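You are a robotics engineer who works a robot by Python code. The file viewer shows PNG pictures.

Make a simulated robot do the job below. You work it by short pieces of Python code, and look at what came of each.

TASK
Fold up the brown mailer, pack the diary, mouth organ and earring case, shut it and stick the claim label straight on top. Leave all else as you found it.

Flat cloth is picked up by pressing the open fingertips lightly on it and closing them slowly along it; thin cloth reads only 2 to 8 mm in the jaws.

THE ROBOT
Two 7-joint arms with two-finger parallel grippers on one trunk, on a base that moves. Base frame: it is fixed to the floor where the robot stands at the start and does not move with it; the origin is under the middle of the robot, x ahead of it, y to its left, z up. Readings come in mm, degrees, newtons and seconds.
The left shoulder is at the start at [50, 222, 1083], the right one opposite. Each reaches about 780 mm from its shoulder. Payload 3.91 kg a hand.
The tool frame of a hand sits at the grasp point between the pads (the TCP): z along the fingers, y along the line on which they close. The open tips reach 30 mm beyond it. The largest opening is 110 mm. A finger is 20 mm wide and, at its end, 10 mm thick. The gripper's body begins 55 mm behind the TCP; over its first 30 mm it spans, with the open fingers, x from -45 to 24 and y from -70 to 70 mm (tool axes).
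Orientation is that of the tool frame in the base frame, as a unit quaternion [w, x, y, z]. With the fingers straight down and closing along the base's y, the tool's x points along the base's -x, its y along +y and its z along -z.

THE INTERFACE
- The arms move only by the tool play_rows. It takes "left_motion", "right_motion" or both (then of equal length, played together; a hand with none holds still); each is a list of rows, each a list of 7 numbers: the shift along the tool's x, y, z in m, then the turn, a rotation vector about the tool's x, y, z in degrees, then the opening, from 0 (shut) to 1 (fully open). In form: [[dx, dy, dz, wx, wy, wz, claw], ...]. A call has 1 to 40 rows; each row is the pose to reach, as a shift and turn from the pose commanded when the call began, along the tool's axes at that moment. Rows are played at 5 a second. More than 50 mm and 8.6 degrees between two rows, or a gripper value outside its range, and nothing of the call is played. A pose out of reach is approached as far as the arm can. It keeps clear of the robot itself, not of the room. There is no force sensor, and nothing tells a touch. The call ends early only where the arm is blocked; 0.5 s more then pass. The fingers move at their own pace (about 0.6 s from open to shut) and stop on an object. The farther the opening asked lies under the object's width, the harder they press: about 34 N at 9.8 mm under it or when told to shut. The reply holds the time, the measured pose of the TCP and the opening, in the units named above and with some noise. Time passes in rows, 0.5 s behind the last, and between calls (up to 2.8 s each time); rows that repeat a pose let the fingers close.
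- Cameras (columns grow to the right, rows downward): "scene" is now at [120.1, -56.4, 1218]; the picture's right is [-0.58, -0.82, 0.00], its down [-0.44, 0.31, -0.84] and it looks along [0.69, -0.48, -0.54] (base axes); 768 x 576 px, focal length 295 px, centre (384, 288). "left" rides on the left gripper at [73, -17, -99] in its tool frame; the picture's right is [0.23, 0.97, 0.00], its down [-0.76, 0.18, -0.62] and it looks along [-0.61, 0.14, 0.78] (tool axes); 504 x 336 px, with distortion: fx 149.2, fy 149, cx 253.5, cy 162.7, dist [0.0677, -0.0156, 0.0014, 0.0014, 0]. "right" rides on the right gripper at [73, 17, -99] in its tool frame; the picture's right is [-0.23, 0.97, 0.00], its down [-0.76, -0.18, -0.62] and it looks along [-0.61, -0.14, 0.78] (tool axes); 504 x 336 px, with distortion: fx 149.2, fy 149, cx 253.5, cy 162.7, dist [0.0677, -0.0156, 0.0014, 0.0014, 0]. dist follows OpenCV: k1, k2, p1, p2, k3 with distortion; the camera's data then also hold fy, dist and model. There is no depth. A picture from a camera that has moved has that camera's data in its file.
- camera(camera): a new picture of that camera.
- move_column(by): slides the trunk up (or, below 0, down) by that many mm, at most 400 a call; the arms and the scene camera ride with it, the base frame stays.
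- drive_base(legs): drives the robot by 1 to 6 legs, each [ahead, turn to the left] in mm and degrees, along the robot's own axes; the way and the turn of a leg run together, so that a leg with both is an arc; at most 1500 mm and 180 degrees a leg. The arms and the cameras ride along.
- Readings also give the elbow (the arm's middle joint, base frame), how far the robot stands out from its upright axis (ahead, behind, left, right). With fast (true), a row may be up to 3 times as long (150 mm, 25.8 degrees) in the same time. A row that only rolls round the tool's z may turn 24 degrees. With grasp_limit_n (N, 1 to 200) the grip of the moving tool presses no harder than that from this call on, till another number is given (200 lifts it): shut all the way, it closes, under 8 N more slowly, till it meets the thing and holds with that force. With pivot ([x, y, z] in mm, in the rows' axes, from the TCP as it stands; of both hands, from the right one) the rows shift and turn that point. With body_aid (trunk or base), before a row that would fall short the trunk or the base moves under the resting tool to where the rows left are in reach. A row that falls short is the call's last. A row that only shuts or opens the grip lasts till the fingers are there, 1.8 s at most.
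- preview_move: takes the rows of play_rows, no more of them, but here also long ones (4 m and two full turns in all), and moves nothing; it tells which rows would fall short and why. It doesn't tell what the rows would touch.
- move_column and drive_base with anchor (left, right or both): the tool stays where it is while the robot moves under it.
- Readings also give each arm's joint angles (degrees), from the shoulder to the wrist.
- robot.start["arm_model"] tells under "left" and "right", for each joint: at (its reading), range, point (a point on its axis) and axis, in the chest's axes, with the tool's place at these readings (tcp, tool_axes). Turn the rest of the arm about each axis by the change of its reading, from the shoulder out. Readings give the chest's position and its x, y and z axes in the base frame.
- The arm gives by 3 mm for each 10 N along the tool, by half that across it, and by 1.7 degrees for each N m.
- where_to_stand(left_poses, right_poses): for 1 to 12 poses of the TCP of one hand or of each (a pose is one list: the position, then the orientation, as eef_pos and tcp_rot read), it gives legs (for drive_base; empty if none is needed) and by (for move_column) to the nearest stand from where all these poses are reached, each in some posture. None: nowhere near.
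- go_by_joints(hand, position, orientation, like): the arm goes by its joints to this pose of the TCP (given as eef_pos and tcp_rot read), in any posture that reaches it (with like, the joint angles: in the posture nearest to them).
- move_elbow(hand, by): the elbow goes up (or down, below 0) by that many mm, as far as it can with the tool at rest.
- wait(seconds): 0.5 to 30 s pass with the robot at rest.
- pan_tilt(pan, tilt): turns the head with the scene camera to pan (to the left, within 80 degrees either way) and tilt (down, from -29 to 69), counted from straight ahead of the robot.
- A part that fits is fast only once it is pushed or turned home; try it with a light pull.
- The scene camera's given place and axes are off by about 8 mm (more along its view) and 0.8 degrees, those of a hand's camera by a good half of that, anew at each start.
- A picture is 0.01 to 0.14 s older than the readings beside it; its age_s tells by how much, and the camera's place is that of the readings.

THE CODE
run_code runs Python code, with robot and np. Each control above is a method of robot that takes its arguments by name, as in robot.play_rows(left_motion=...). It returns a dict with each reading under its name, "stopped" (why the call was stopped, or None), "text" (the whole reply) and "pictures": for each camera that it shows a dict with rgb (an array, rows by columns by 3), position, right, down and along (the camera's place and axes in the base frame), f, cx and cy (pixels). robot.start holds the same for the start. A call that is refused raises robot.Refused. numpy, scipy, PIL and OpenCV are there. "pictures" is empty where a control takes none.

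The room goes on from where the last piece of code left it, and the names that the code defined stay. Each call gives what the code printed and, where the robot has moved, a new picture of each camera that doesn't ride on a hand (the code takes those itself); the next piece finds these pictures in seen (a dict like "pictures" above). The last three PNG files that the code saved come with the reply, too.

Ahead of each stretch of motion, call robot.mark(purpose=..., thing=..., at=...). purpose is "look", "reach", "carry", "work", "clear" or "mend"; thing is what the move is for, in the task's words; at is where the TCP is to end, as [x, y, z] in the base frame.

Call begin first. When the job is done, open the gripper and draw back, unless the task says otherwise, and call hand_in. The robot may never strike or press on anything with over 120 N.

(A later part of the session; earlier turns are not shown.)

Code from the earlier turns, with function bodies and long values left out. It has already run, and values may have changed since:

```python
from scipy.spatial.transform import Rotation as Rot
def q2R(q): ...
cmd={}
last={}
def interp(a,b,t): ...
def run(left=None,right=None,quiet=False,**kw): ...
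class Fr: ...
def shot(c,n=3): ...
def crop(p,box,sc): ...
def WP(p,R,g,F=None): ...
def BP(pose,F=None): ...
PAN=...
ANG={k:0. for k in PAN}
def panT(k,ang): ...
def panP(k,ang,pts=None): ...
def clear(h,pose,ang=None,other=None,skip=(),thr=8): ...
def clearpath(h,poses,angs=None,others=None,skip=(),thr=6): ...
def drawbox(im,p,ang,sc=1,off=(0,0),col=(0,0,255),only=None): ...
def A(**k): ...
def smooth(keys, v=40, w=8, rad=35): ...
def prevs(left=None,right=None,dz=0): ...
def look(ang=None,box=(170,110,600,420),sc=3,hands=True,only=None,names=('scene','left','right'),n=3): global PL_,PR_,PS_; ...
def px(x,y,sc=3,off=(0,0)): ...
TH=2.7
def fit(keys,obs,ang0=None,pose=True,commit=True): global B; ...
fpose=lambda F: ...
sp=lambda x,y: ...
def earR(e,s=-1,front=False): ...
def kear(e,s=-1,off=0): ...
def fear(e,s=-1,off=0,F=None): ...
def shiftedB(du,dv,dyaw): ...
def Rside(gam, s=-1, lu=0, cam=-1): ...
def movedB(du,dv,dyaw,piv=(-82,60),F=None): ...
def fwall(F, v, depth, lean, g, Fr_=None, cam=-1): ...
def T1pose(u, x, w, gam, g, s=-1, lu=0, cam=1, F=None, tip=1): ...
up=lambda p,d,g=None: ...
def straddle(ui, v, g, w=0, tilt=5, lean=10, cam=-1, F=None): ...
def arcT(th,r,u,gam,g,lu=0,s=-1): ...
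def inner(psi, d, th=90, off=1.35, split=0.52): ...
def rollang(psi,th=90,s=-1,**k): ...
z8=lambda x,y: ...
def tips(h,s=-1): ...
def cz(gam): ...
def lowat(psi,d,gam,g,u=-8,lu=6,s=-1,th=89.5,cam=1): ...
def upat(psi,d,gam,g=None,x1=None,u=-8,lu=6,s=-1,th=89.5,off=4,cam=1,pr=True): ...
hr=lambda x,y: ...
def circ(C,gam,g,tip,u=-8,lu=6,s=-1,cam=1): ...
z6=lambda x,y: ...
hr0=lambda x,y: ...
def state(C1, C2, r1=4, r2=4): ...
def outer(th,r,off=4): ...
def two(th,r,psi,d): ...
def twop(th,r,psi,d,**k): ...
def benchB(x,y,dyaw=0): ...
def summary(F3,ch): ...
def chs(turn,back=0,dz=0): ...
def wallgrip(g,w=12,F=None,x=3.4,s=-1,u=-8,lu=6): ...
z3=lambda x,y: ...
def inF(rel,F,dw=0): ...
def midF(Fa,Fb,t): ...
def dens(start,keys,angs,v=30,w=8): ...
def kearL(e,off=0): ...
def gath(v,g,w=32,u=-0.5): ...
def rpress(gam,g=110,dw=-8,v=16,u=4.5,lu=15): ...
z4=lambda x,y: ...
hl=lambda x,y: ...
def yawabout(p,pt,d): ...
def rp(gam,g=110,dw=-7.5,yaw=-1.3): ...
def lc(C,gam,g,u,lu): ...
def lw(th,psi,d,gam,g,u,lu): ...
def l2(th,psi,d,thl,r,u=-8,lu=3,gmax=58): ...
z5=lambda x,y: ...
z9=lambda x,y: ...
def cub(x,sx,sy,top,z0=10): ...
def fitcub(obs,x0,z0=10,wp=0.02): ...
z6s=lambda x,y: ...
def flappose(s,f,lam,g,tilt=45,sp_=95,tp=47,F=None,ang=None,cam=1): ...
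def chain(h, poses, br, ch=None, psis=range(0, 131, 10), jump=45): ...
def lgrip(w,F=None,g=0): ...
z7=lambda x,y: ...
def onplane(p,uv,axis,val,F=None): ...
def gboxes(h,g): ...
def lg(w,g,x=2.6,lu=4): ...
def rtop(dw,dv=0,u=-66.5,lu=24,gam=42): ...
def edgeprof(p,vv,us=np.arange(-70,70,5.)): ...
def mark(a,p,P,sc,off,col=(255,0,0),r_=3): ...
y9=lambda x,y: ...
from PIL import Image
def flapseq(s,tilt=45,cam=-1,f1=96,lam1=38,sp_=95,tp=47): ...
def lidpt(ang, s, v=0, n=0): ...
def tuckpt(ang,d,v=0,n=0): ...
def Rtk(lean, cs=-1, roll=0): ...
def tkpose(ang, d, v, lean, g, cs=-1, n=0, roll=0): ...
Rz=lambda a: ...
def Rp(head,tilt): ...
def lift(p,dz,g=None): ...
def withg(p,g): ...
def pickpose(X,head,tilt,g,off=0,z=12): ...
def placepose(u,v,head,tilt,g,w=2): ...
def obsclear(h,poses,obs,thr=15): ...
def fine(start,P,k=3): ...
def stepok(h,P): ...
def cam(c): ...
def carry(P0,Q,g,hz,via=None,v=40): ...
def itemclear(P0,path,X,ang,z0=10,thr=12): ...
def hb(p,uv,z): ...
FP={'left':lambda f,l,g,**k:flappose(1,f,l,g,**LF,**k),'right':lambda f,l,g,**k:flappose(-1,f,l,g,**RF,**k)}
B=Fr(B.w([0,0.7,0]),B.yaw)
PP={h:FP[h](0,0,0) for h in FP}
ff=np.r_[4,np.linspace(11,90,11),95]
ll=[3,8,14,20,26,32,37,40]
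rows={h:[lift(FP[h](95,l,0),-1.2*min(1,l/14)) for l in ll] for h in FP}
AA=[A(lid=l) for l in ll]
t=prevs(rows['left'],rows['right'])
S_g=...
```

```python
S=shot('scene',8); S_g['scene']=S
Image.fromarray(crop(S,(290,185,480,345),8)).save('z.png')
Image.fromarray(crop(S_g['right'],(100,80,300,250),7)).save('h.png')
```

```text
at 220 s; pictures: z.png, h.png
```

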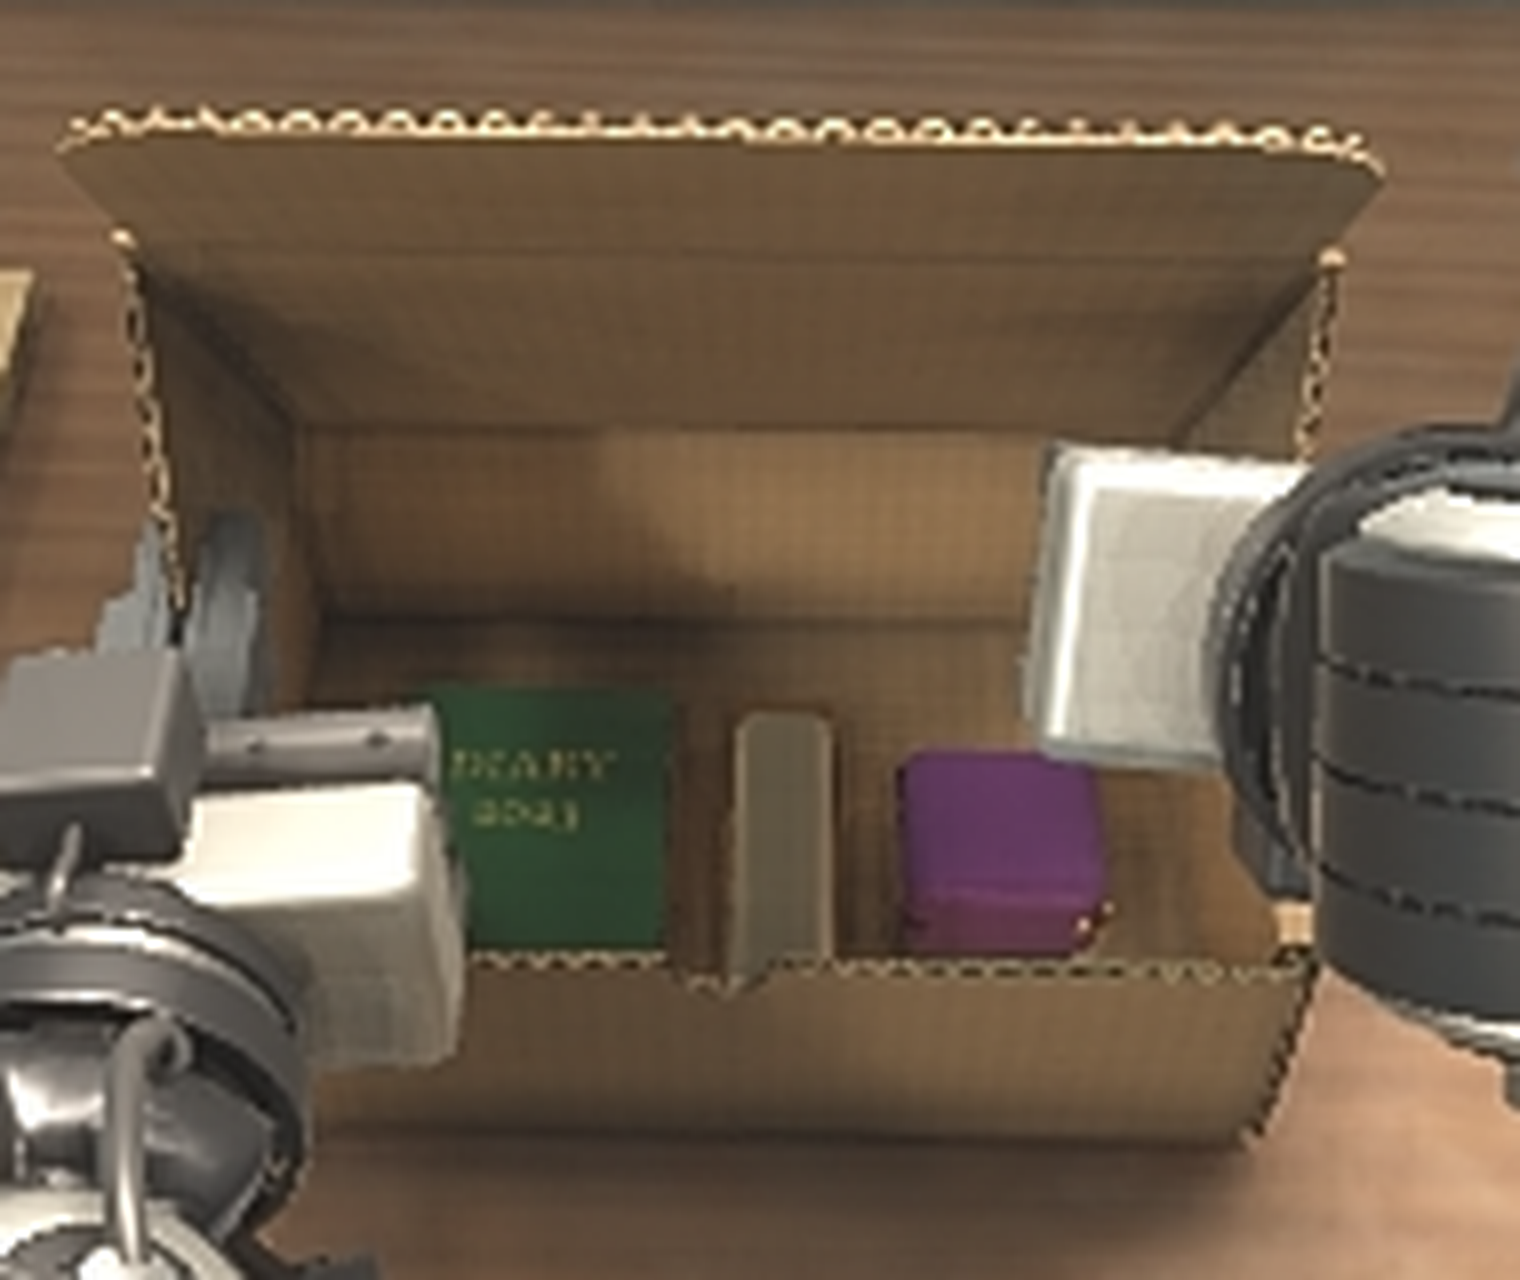

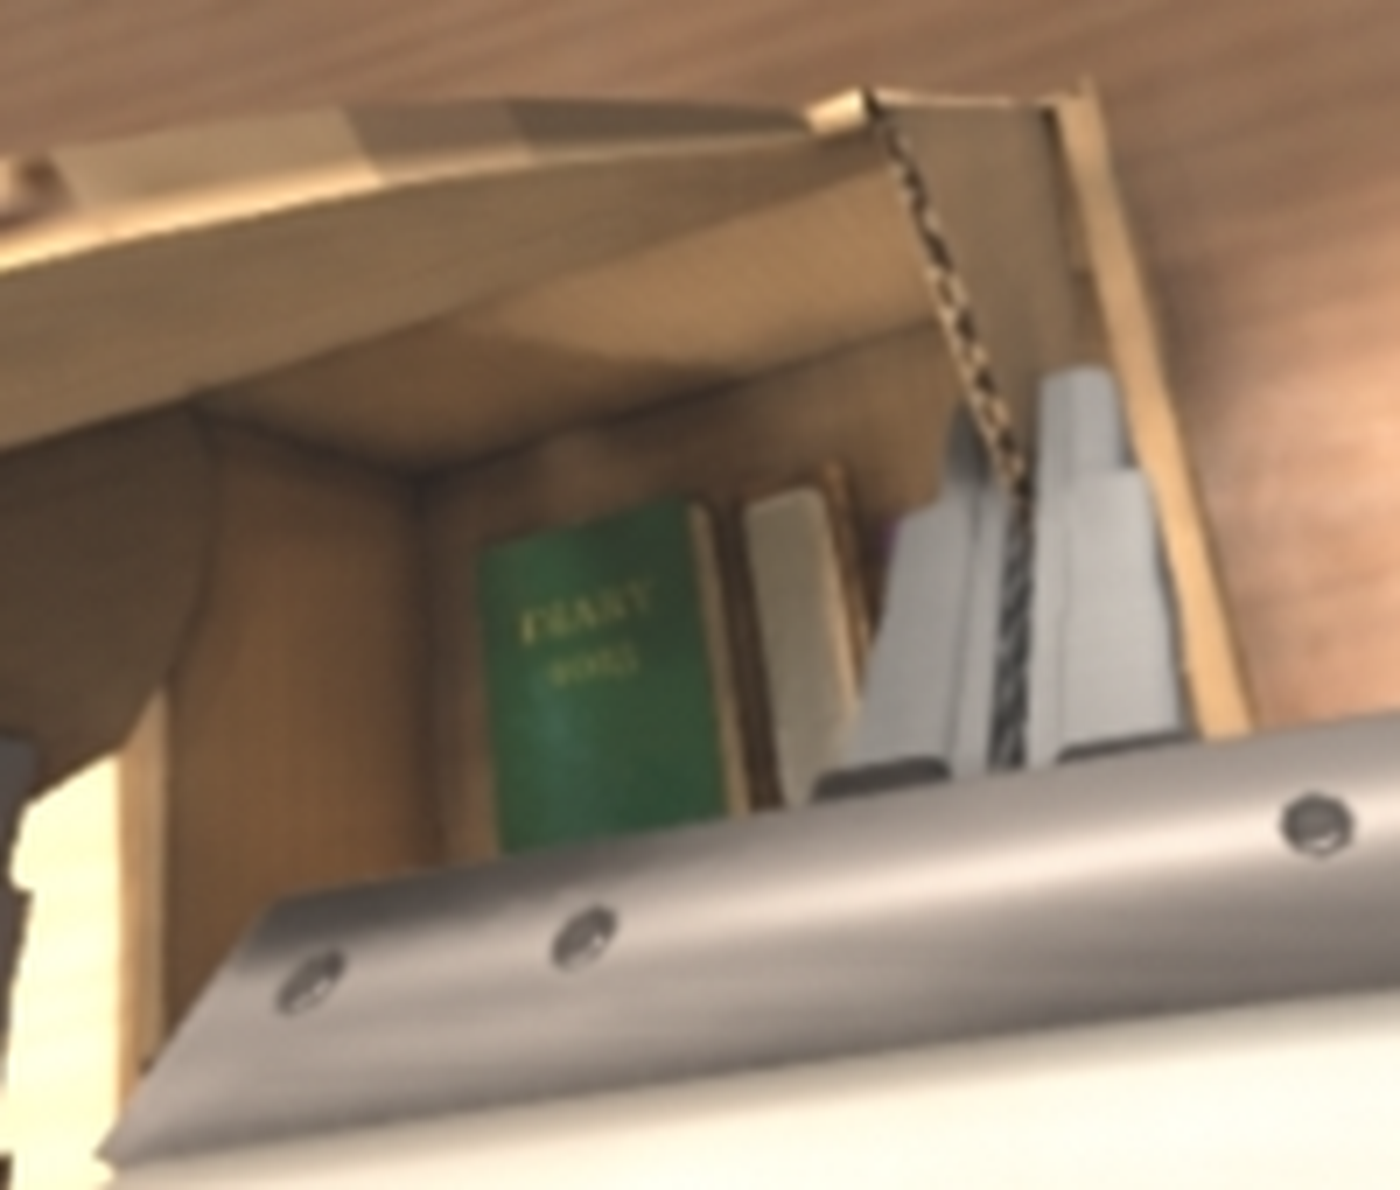

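```python
PAN['tuck']=PAN['tuck'][:3]+([(314,-110),(362,-110),(376,-104),(382,-90),(382,90),(376,104),(362,110),(314,110)],)
s_=lambda x,y:px(x,y,8,(290,185)); r_=lambda x,y:px(x,y,7,(100,80)); Rr=S_g['right']
obs=[(S,s_(122,237),'lid',(314,114.5)),(S,s_(1332,259),'lid',(314,-114.5)),(S,s_(1303,972),'F',(-157.5,-122.5)),(S,s_(722,963),'F',(-157.5,0)),
(S,s_(480,960),'F',(-157.5,-122.5),(-157.5,122.5)),(S,s_(1248,1138),'F',(-82,-122.5)),(S,s_(330,427),'lid',(156.5,-100),(156.5,100)),(S,s_(1000,433),'lid',(156.5,-100),(156.5,100)),
(S,s_(350,614),'base',(78.7,-100,1.35),(78.7,100,1.35)),(S,s_(1000,622),'base',(78.7,-100,1.35),(78.7,100,1.35)),(S,s_(300,120),'tuck',(382,-90),(382,90)),(S,s_(1200,136),'tuck',(382,-90),(382,90)),
(Rr,r_(868,108),'lid',(314,-114.5)),(Rr,r_(418,480),'base',(78.7,116.65,1.35)),(Rr,r_(195,400),'lid',(158,113,1.35))]
B_old=B; ANG_old=dict(ANG)
ang=fit(['F','K','lid','tuck'],obs)
print('knee new',B_old.l(B.w(panP('lid',ANG,[(314,0)])[0])).round(1),'old',panP('lid',ANG_old,[(314,0)])[0].round(1),'hinge',B_old.l(B.w(panP('lid',ANG,[(156.5,0)])[0])).round(1))
```

```text
move [ 5.7  0.3 -0.4] {'F': 85.8, 'K': 93.6, 'lid': 31.5, 'tuck': 1.5} res [-0.5  1.9 -1.  -2.6  0.4 -0.6 -0.   0.1 -0.4 -1.   1.1 -1.7 -0.4 -0.3  0.6  0.2 -0.2  1.5 -1.8  0.5 -1.9  2.8  1.8]
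knee new [ -9.7   0.4 203.9] old [ -5.8   0.  203. ] hinge [80.9 -0.3 75. ]
at 220 s; pictures: none, as the robot has not moved
```

```python
B=Fr(B_old.w([4,0.3,0]),B_old.yaw-0.5); ANG.update(ANG_old); ANG.update(K=90,lid=35.3,tuck=0)
RC=4.7
def tkc(ang,d,v,lean,g,n=0):
    R=Rtk(lean,1); c=tuckpt(ang,d,v,RC+n); fwd=Rot.from_euler('y',-lean,degrees=True).apply([1.,0,0]); z=R.apply([0,0,1.])
    return WP(c+fwd*(g/2+5)-z*(30-RC),R,g)
def rearc(p):
    q=BP(p); z=q[1].apply([0,0,1.]); y=q[1].apply([0,1.,0]); y=y*np.sign(y[0]); return q[0]+z*(30-RC)+y*(p[2]/2+5)
def lidgap(p,ang):
    Rk,t=panT('lid',ang); l=Rk.inv().apply(rearc(p)-t); return round(l[0]-156.5,1),round(-l[2]-TH/2-RC,1)
VT=70; DT=44
for g_ in(50,54,58): print(g_,lidgap(tkc(A(tuck=106),DT,VT,0,g_),A()),lidgap(tkc(A(tuck=106),DT,VT,2,g_),A()))
r0=withg(cmd['right'],20)
k1=up(r0,44,22)
pre=tkc(A(),DT,VT,0,62,10)
k3=(pre[0]+B.R.apply([8,-75,34]),pre[1],62)
k2=WP([-42,-160,255],interp(k1,k3,0.55)[1],40)
PRt=[r0]+smooth([r0,k1,k2,k3,pre],36,8,rad=[14,45,35])
fr=fine(cmd['right'],PRt); clearpath('right',fr[6:],A(),cmd['left'],thr=14); print(len(PRt),stepok('right',PRt))
T=[tkc(A(tuck=t),DT,VT,0,62) for t in np.linspace(0,106,6)]
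print(prevs(right=PRt+T))
clearpath('right',T,[A(tuck=t) for t in np.linspace(0,106,6)],cmd['left'],thr=14)
clearpath('left',[cmd['left']]*4,[A(tuck=t) for t in(80,90,100,108)],skip=('DL',),thr=20)
```

```text
50 (np.float64(116.5), np.float64(-1.0)) (np.float64(118.2), np.float64(0.1))
54 (np.float64(114.2), np.float64(2.2)) (np.float64(116.1), np.float64(3.5))
58 (np.float64(111.9), np.float64(5.5)) (np.float64(113.9), np.float64(6.8))
right clear: {('tip-', 'DR'): (10.2, 0), ('tip-', 'tuck'): (-6.3, 21), ('fin-', 'tuck'): (-3.9, 23)}
18 [34.5  7.7]
every row is in reach
right clear: {('tip-', 'tuck'): (-1.6, 5), ('fin-', 'tuck'): (8.4, 0), ('tip+', 'lid'): (6.7, 5)}
left clear: {('body', 'tuck'): (15.0, 0), ('bulge', 'tuck'): (16.0, 0), ('fin-', 'tuck'): (4.6, 3), ('fin+', 'tuck'): (10.1, 3), ('tip+', 'tuck'): (19.0, 3), ('tip-', 'tuck'): (18.7, 3)}
at 220 s; pictures: scene
```

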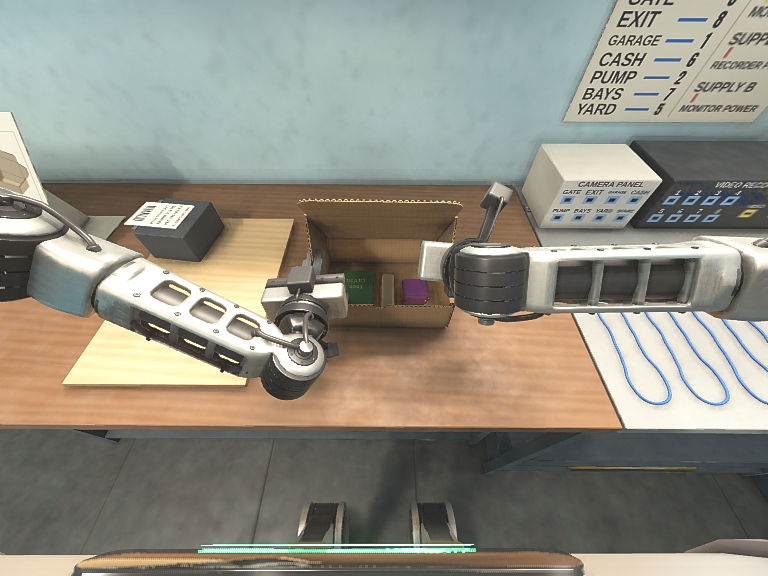

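```python
k3=WP([22,-85,298],BP(pre)[1],62)
k2=WP([-38,-172,250],BP(interp(k1,k3,0.55))[1],36)
PRt=[r0]+smooth([r0,k1,k2,k3,pre],38,8.2,rad=[14,45,45])
fr=fine(cmd['right'],PRt); 
worst=min(min([d for k,d in clear('right',p,A(),cmd['left'],thr=14).items()] or [14]) for p in fr[6:])
clearpath('right',fr[6:],A(),cmd['left'],thr=14); print(len(PRt),stepok('right',PRt),worst)
t=prevs(right=PRt+T); print(t)
if 'every row' in t and worst>5:
    robot.mark(purpose='reach',thing="mailer's front tuck",at=[float(x) for x in pre[0]])
    r=run(right=PRt)
    V=look(ANG,box=(220,60,550,380),sc=4); S_t=V
```

```text
right clear: {('tip-', 'DR'): (11.0, 0), ('tip-', 'tuck'): (0.1, 28), ('fin-', 'tuck'): (8.0, 28)}
19 [36.8  7.9] 0.054466585104659515
every row is in reach
at 220 s; pictures: scene
```

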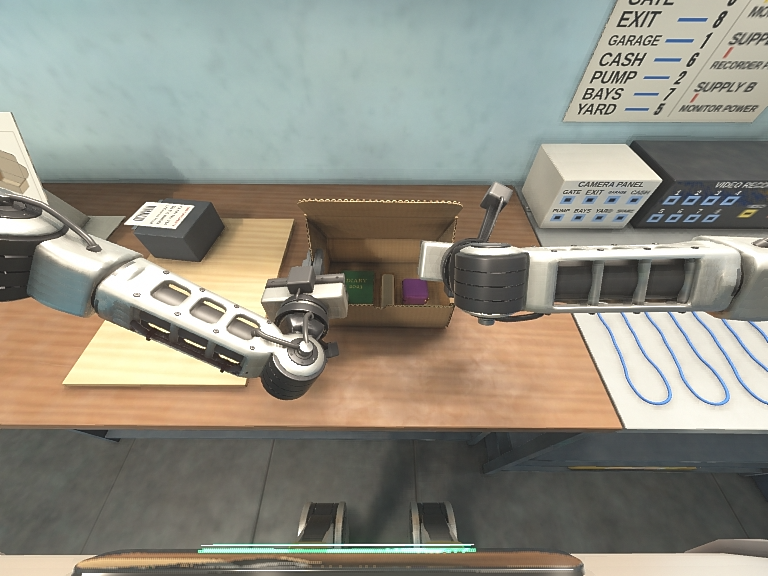

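```python
k3=WP([24,-112,302],BP(interp(k1,pre,0.88))[1],50)
k2=WP([-40,-176,250],BP(interp(k1,pre,0.5))[1],32)
PRt=[r0]+smooth([r0,k1,k2,k3,pre],38,8.2,rad=[14,40,40])
fr=fine(cmd['right'],PRt); 
worst=min(min([d for k,d in clear('right',p,A(),cmd['left'],thr=14).items()] or [14]) for p in fr[6:])
clearpath('right',fr[6:],A(),cmd['left'],thr=14); print(len(PRt),stepok('right',PRt),worst)
t=prevs(right=PRt+T); print(t)
if 'every row' in t and worst>5:
    robot.mark(purpose='reach',thing="mailer's front tuck",at=[float(x) for x in pre[0]])
    r=run(right=PRt)
    V=look(ANG,box=(220,60,550,380),sc=4); S_t=V
```

```text
right clear: {('tip-', 'DR'): (10.9, 0), ('tip-', 'tuck'): (8.0, 47)}
18 [37.4  8.1] 7.951668506316228
every row is in reach
left B [-42.3 109.4 128.7] err [-0.4  1.5  0. ] rot [ 0.  -0.1 -0.2] open 2.3 q [76, 26, -125, 119, -18, -102, 124]
right B [ 12.5  70.8 273.3] err [-0.1  0.8 -0.9] rot [-0.2 -0.  -0.2] open 62.2 q [98, -5, -86, 54, -86, 98, -28]
t 224.2 stopped None chest [130.7, -427.6, 1204.2]
at 224 s; pictures: scene, s.png, h.png
```

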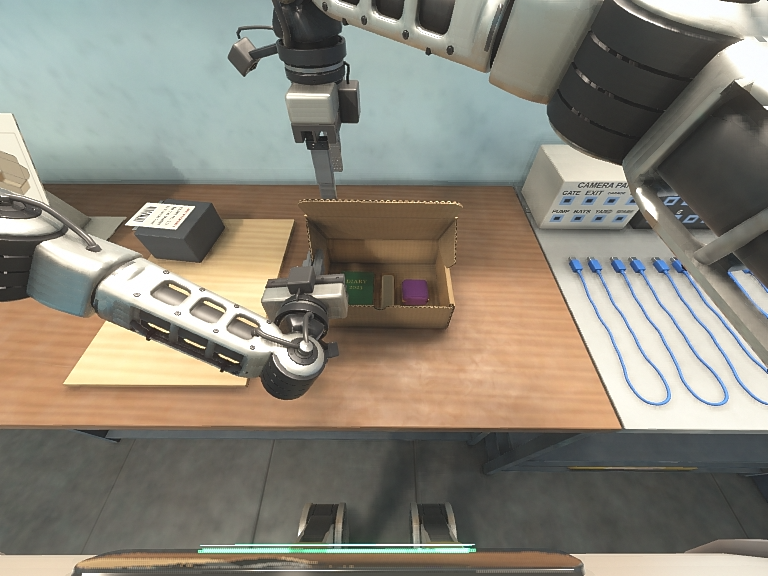

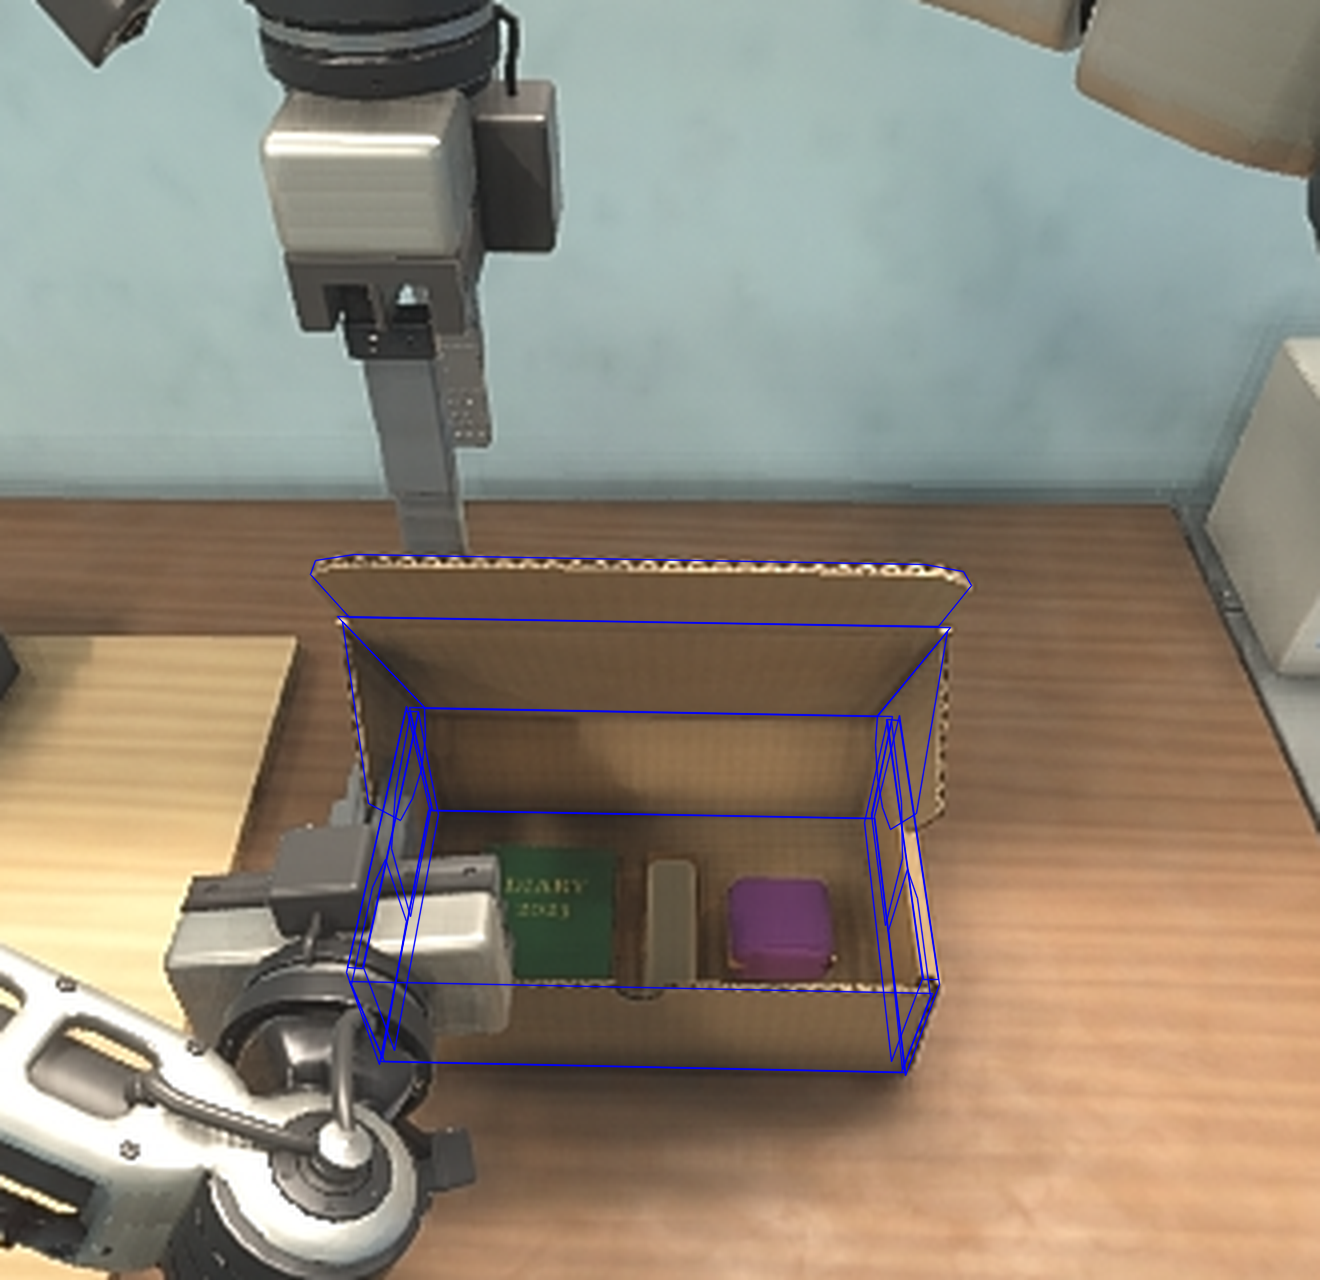

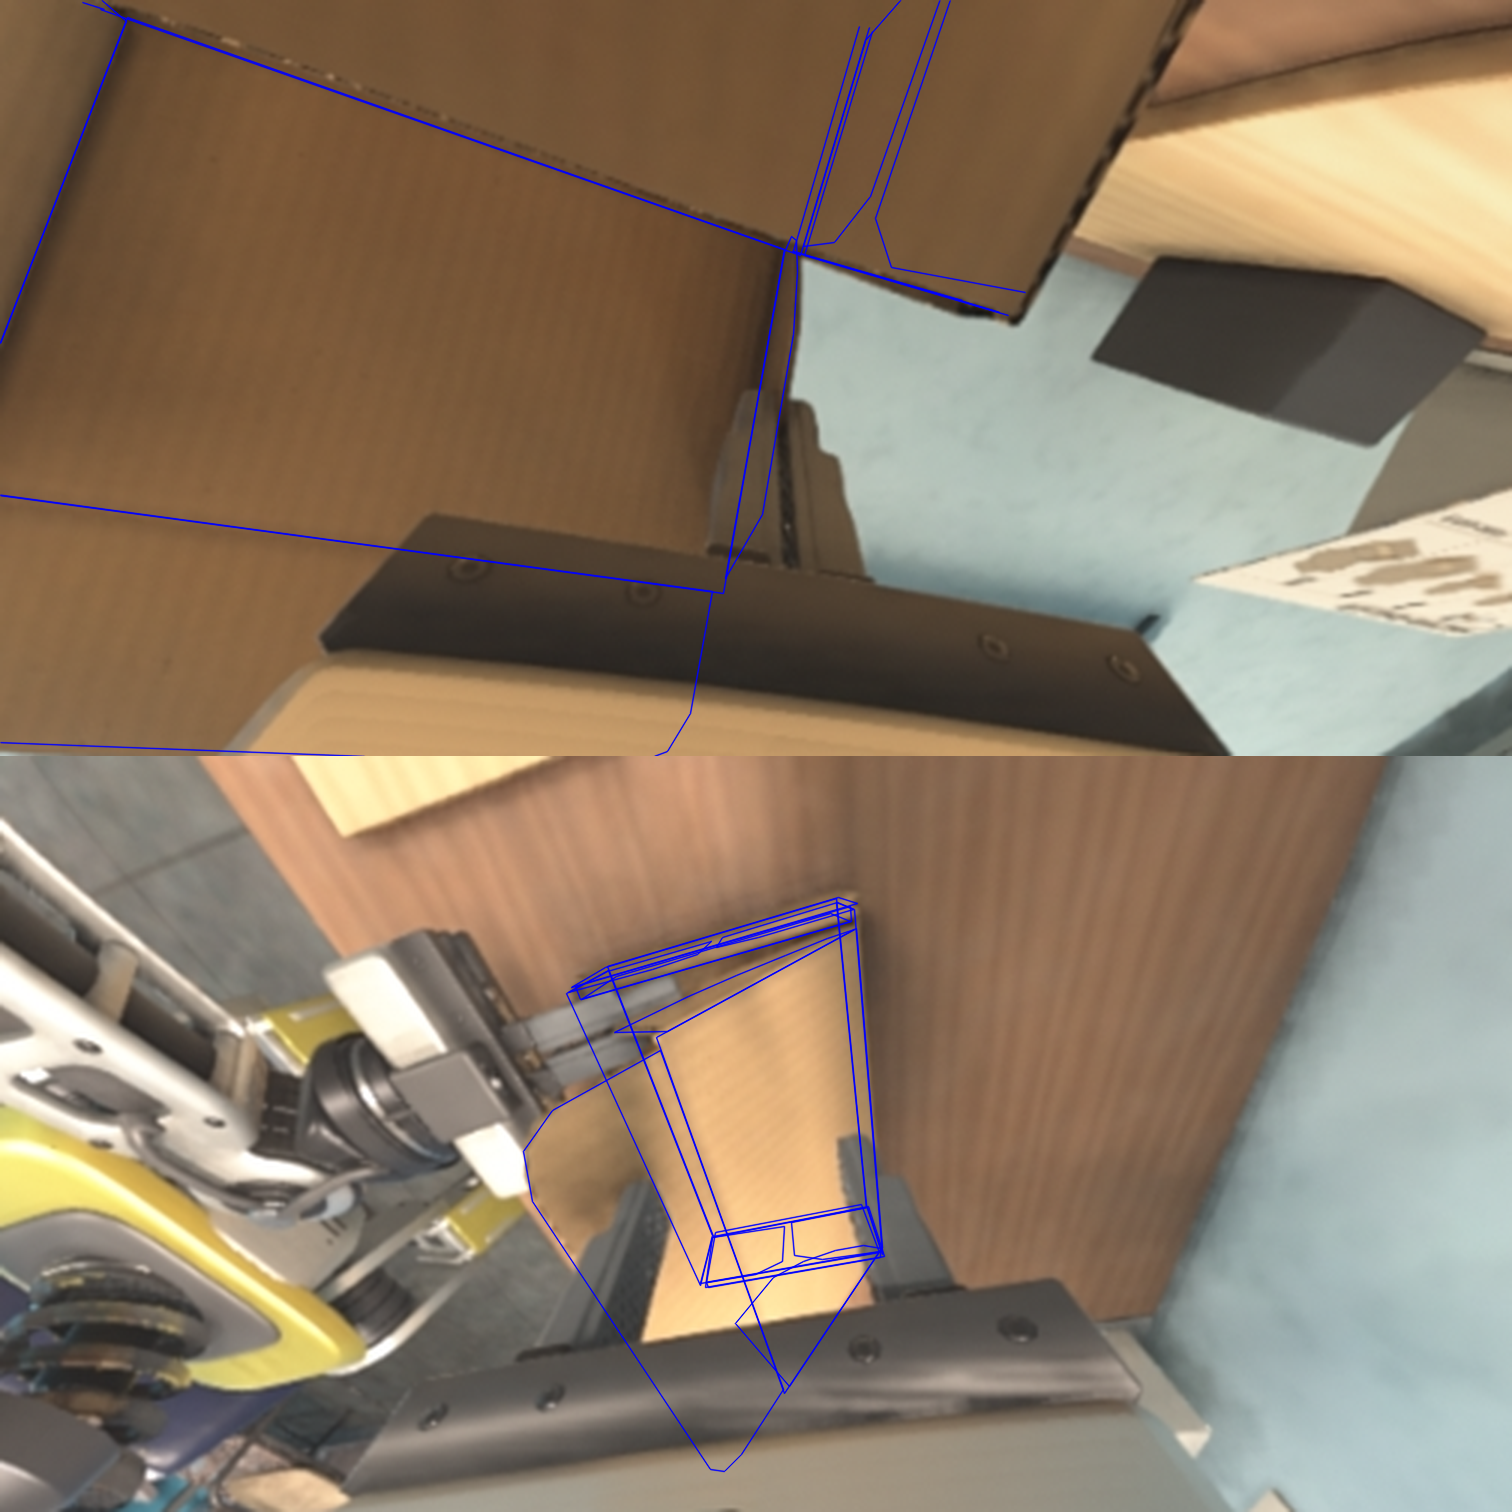

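```python
S=shot('scene',10)
a=crop(S,(425,205,475,335),10); b=a.copy(); drawbox(b,S,A(DR=87,SR=88),10,(425,205),only=['DR','PR','IR'])
Image.fromarray(np.hstack([a,b])).save('z.png')
```

```text
at 224 s; pictures: z.png
```

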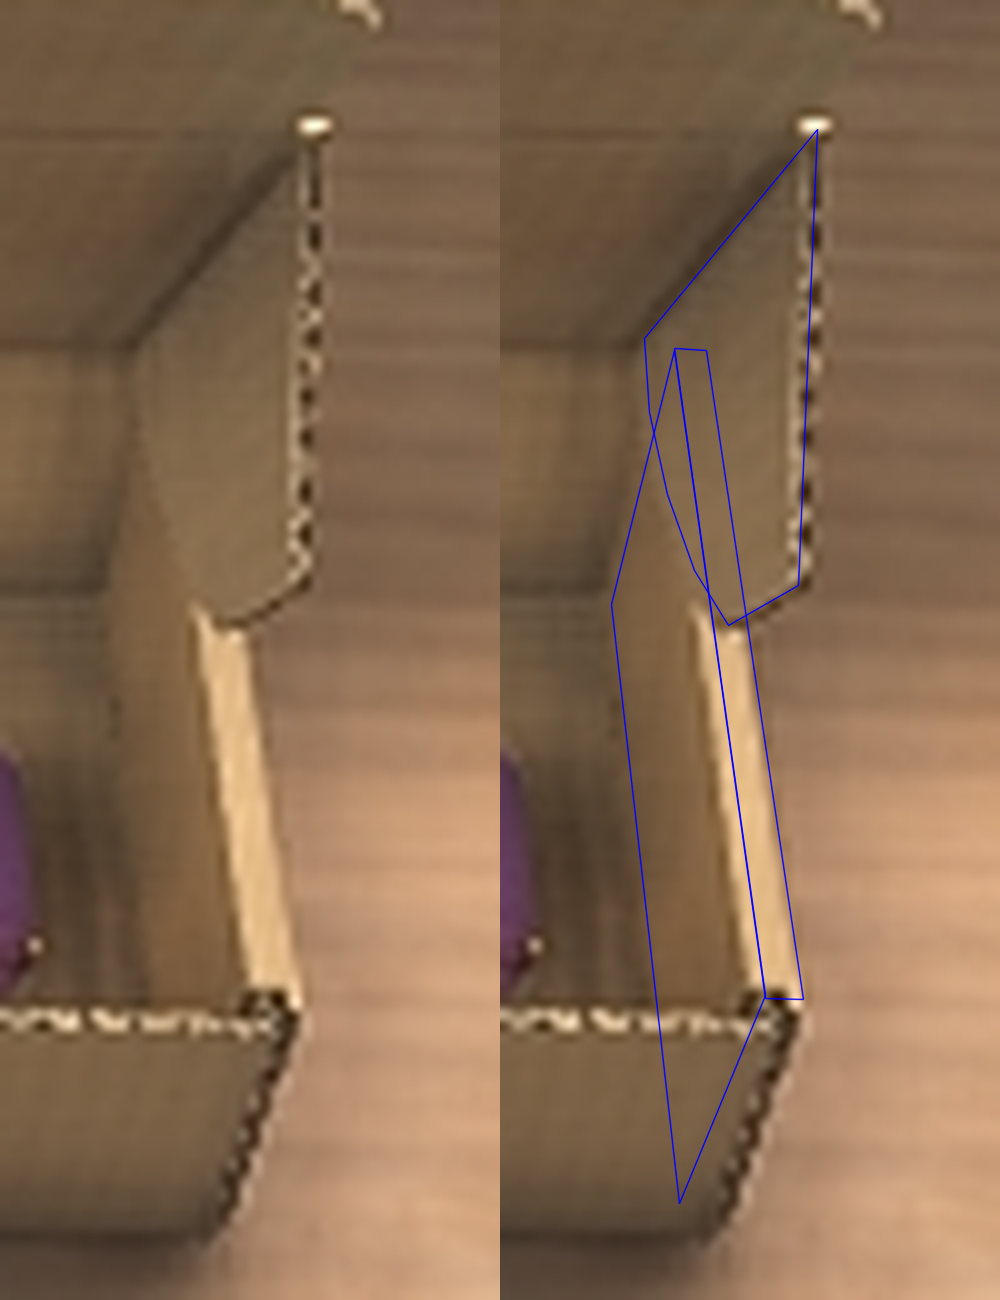

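```python
ANG.update(DR=87)
tt=[0,10,22,34,46,58,70,82,92,100,106]
rows=[tkc(A(tuck=t),DT,VT,0,62-9*max(0,(t-70)/36)) for t in tt]
print([lidgap(p,A()) for p in rows[-5:]])
robot.mark(purpose='work',thing="mailer's front tuck",at=[float(x) for x in rows[-1][0]])
r=run(right=rows)
ANG.update(tuck=106)
V=look(ANG,box=(220,60,550,380),sc=4); S_t=V
```

```text
[(np.float64(136.6), np.float64(13.4)), (np.float64(129.7), np.float64(7.5)), (np.float64(123.6), np.float64(4.0)), (np.float64(118.5), np.float64(2.2)), (np.float64(114.8), np.float64(1.4))]
left B [-42.9 108.9 129.2] err [-0.9  1.   0.5] rot [-0.1  0.7 -0.3] open 2.3 q [76, 26, -125, 119, -17, -101, 124]
right B [-12.5  71.  201.1] err [-0.8  1.   2.7] rot [ 0.2  0.1 -0. ] open 52.0 q [91, -1, -89, 67, -89, 91, -21]
t 226.9 stopped None chest [130.9, -427.3, 1204.2]
at 227 s; pictures: scene, s.png, h.png
```

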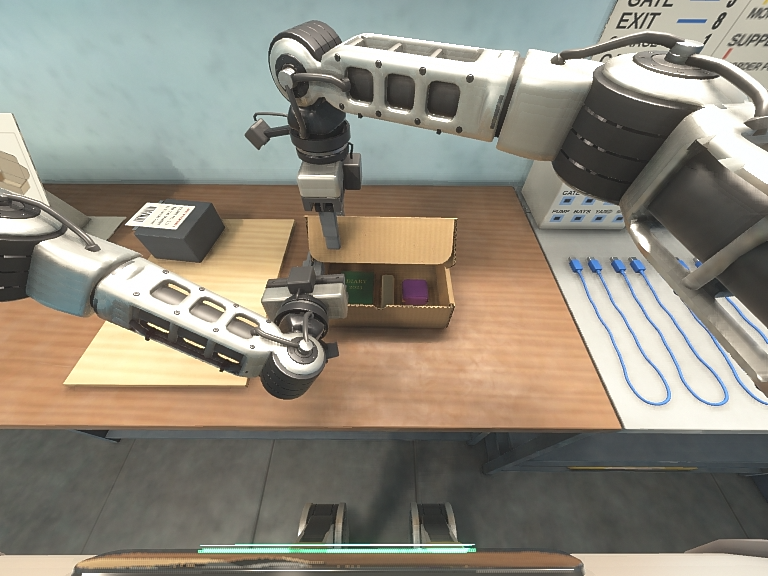

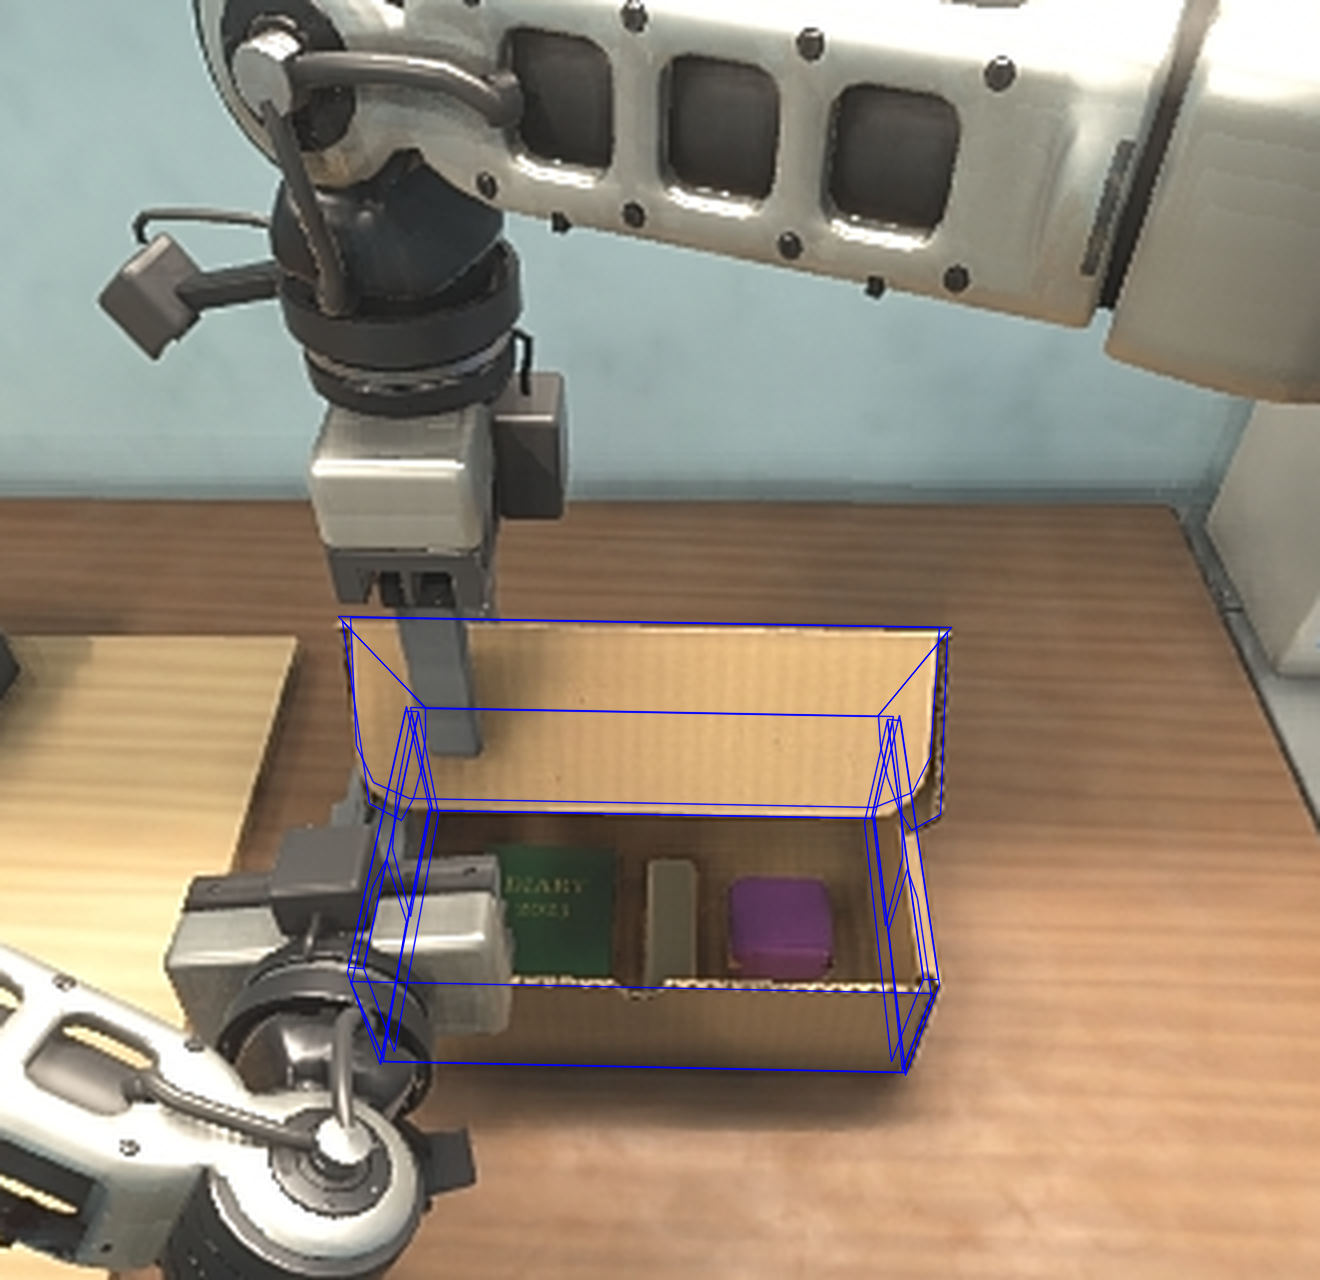

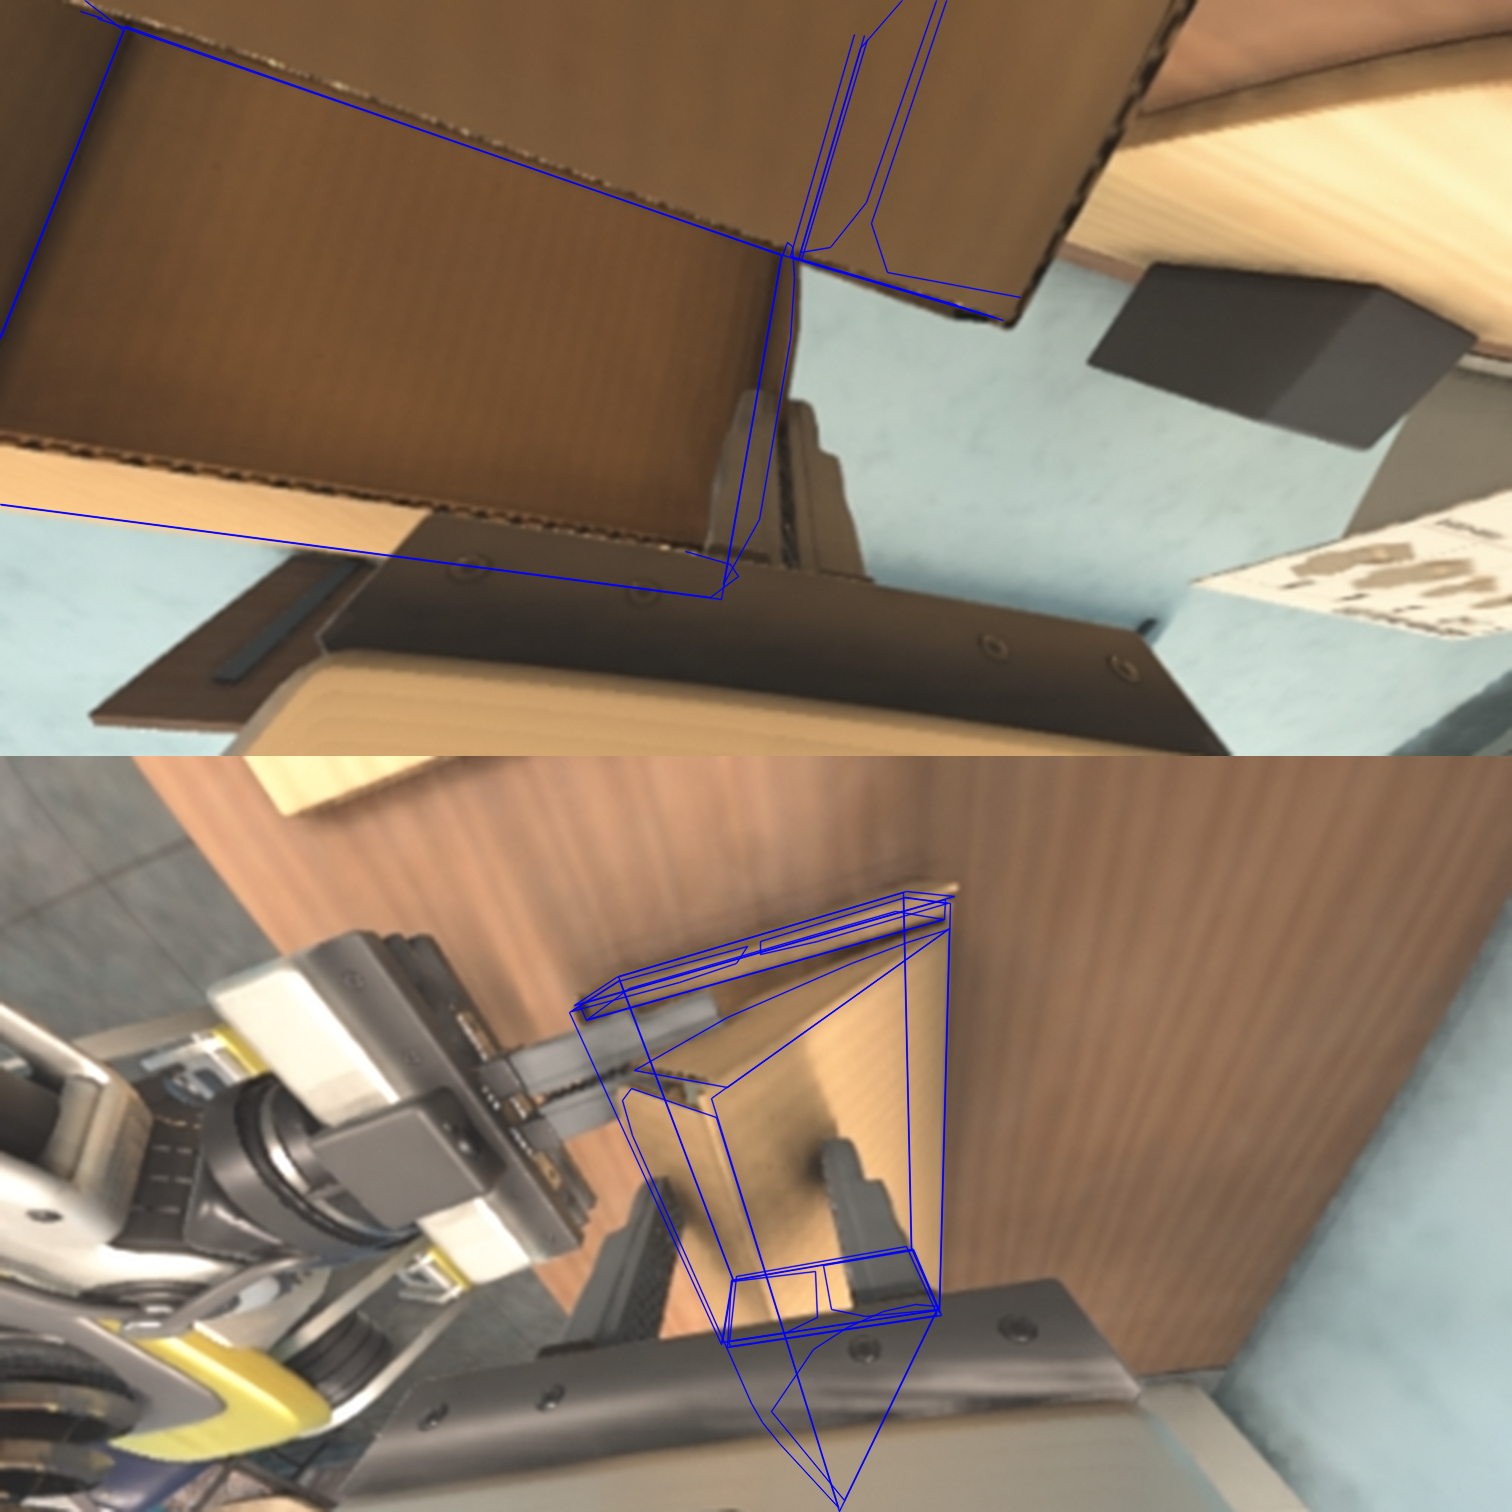

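```python
Lc=S_t['left']; Sc=S_t['scene']; Rr=S_t['right']
s4=lambda x,y:px(x,y,4,(220,60))
for LT in(382,384,386):
    obs=[(Lc,px(100,450),'tuck',(LT,-90),(LT,90)),(Lc,px(430,505),'tuck',(LT,-90),(LT,90)),(Lc,px(650,541),'tuck',(LT,-90),(LT,90)),
     (Sc,s4(500,808),'tuck',(LT,-90),(LT,90)),(Sc,s4(850,815),'tuck',(LT,-90),(LT,90)),
     (Sc,s4(341,624),'lid',(314,114.5)),(Sc,s4(946,630),'lid',(314,-114.5)),(Rr,px(706,1100-756),'lid',(314,114.5))]
    fit(['lid','tuck'],obs,pose=False,commit=False)
act=(np.array(last['right_eef_pos']),q2R(last['right_tcp_rot']),last['right_opening'])
print(lidgap(act,A()),lidgap(act,A(lid=36)))
Image.fromarray(crop(Rr,(190,95,310,200),11)).save('z.png')
```

```text
move [ 0. -0.  0.] {'lid': 36.3, 'tuck': 106.4} res [-0.7  0.   0.4 -0.6 -0.8 -0.1  1.1  1.5 -1.8 -0.5  0.9]
move [ 0. -0.  0.] {'lid': 35.9, 'tuck': 106.5} res [-0.6  0.1  0.5  0.2  0.1 -1.2  1.1  0.4 -1.8 -0.5  0.1]
move [-0. -0.  0.] {'lid': 35.5, 'tuck': 106.4} res [-0.5  0.2  0.6  1.4  1.2 -2.1  1.1 -0.5 -1.8 -0.4 -0.6]
(np.float64(117.7), np.float64(1.8)) (np.float64(117.6), np.float64(3.3))
at 227 s; pictures: z.png
```

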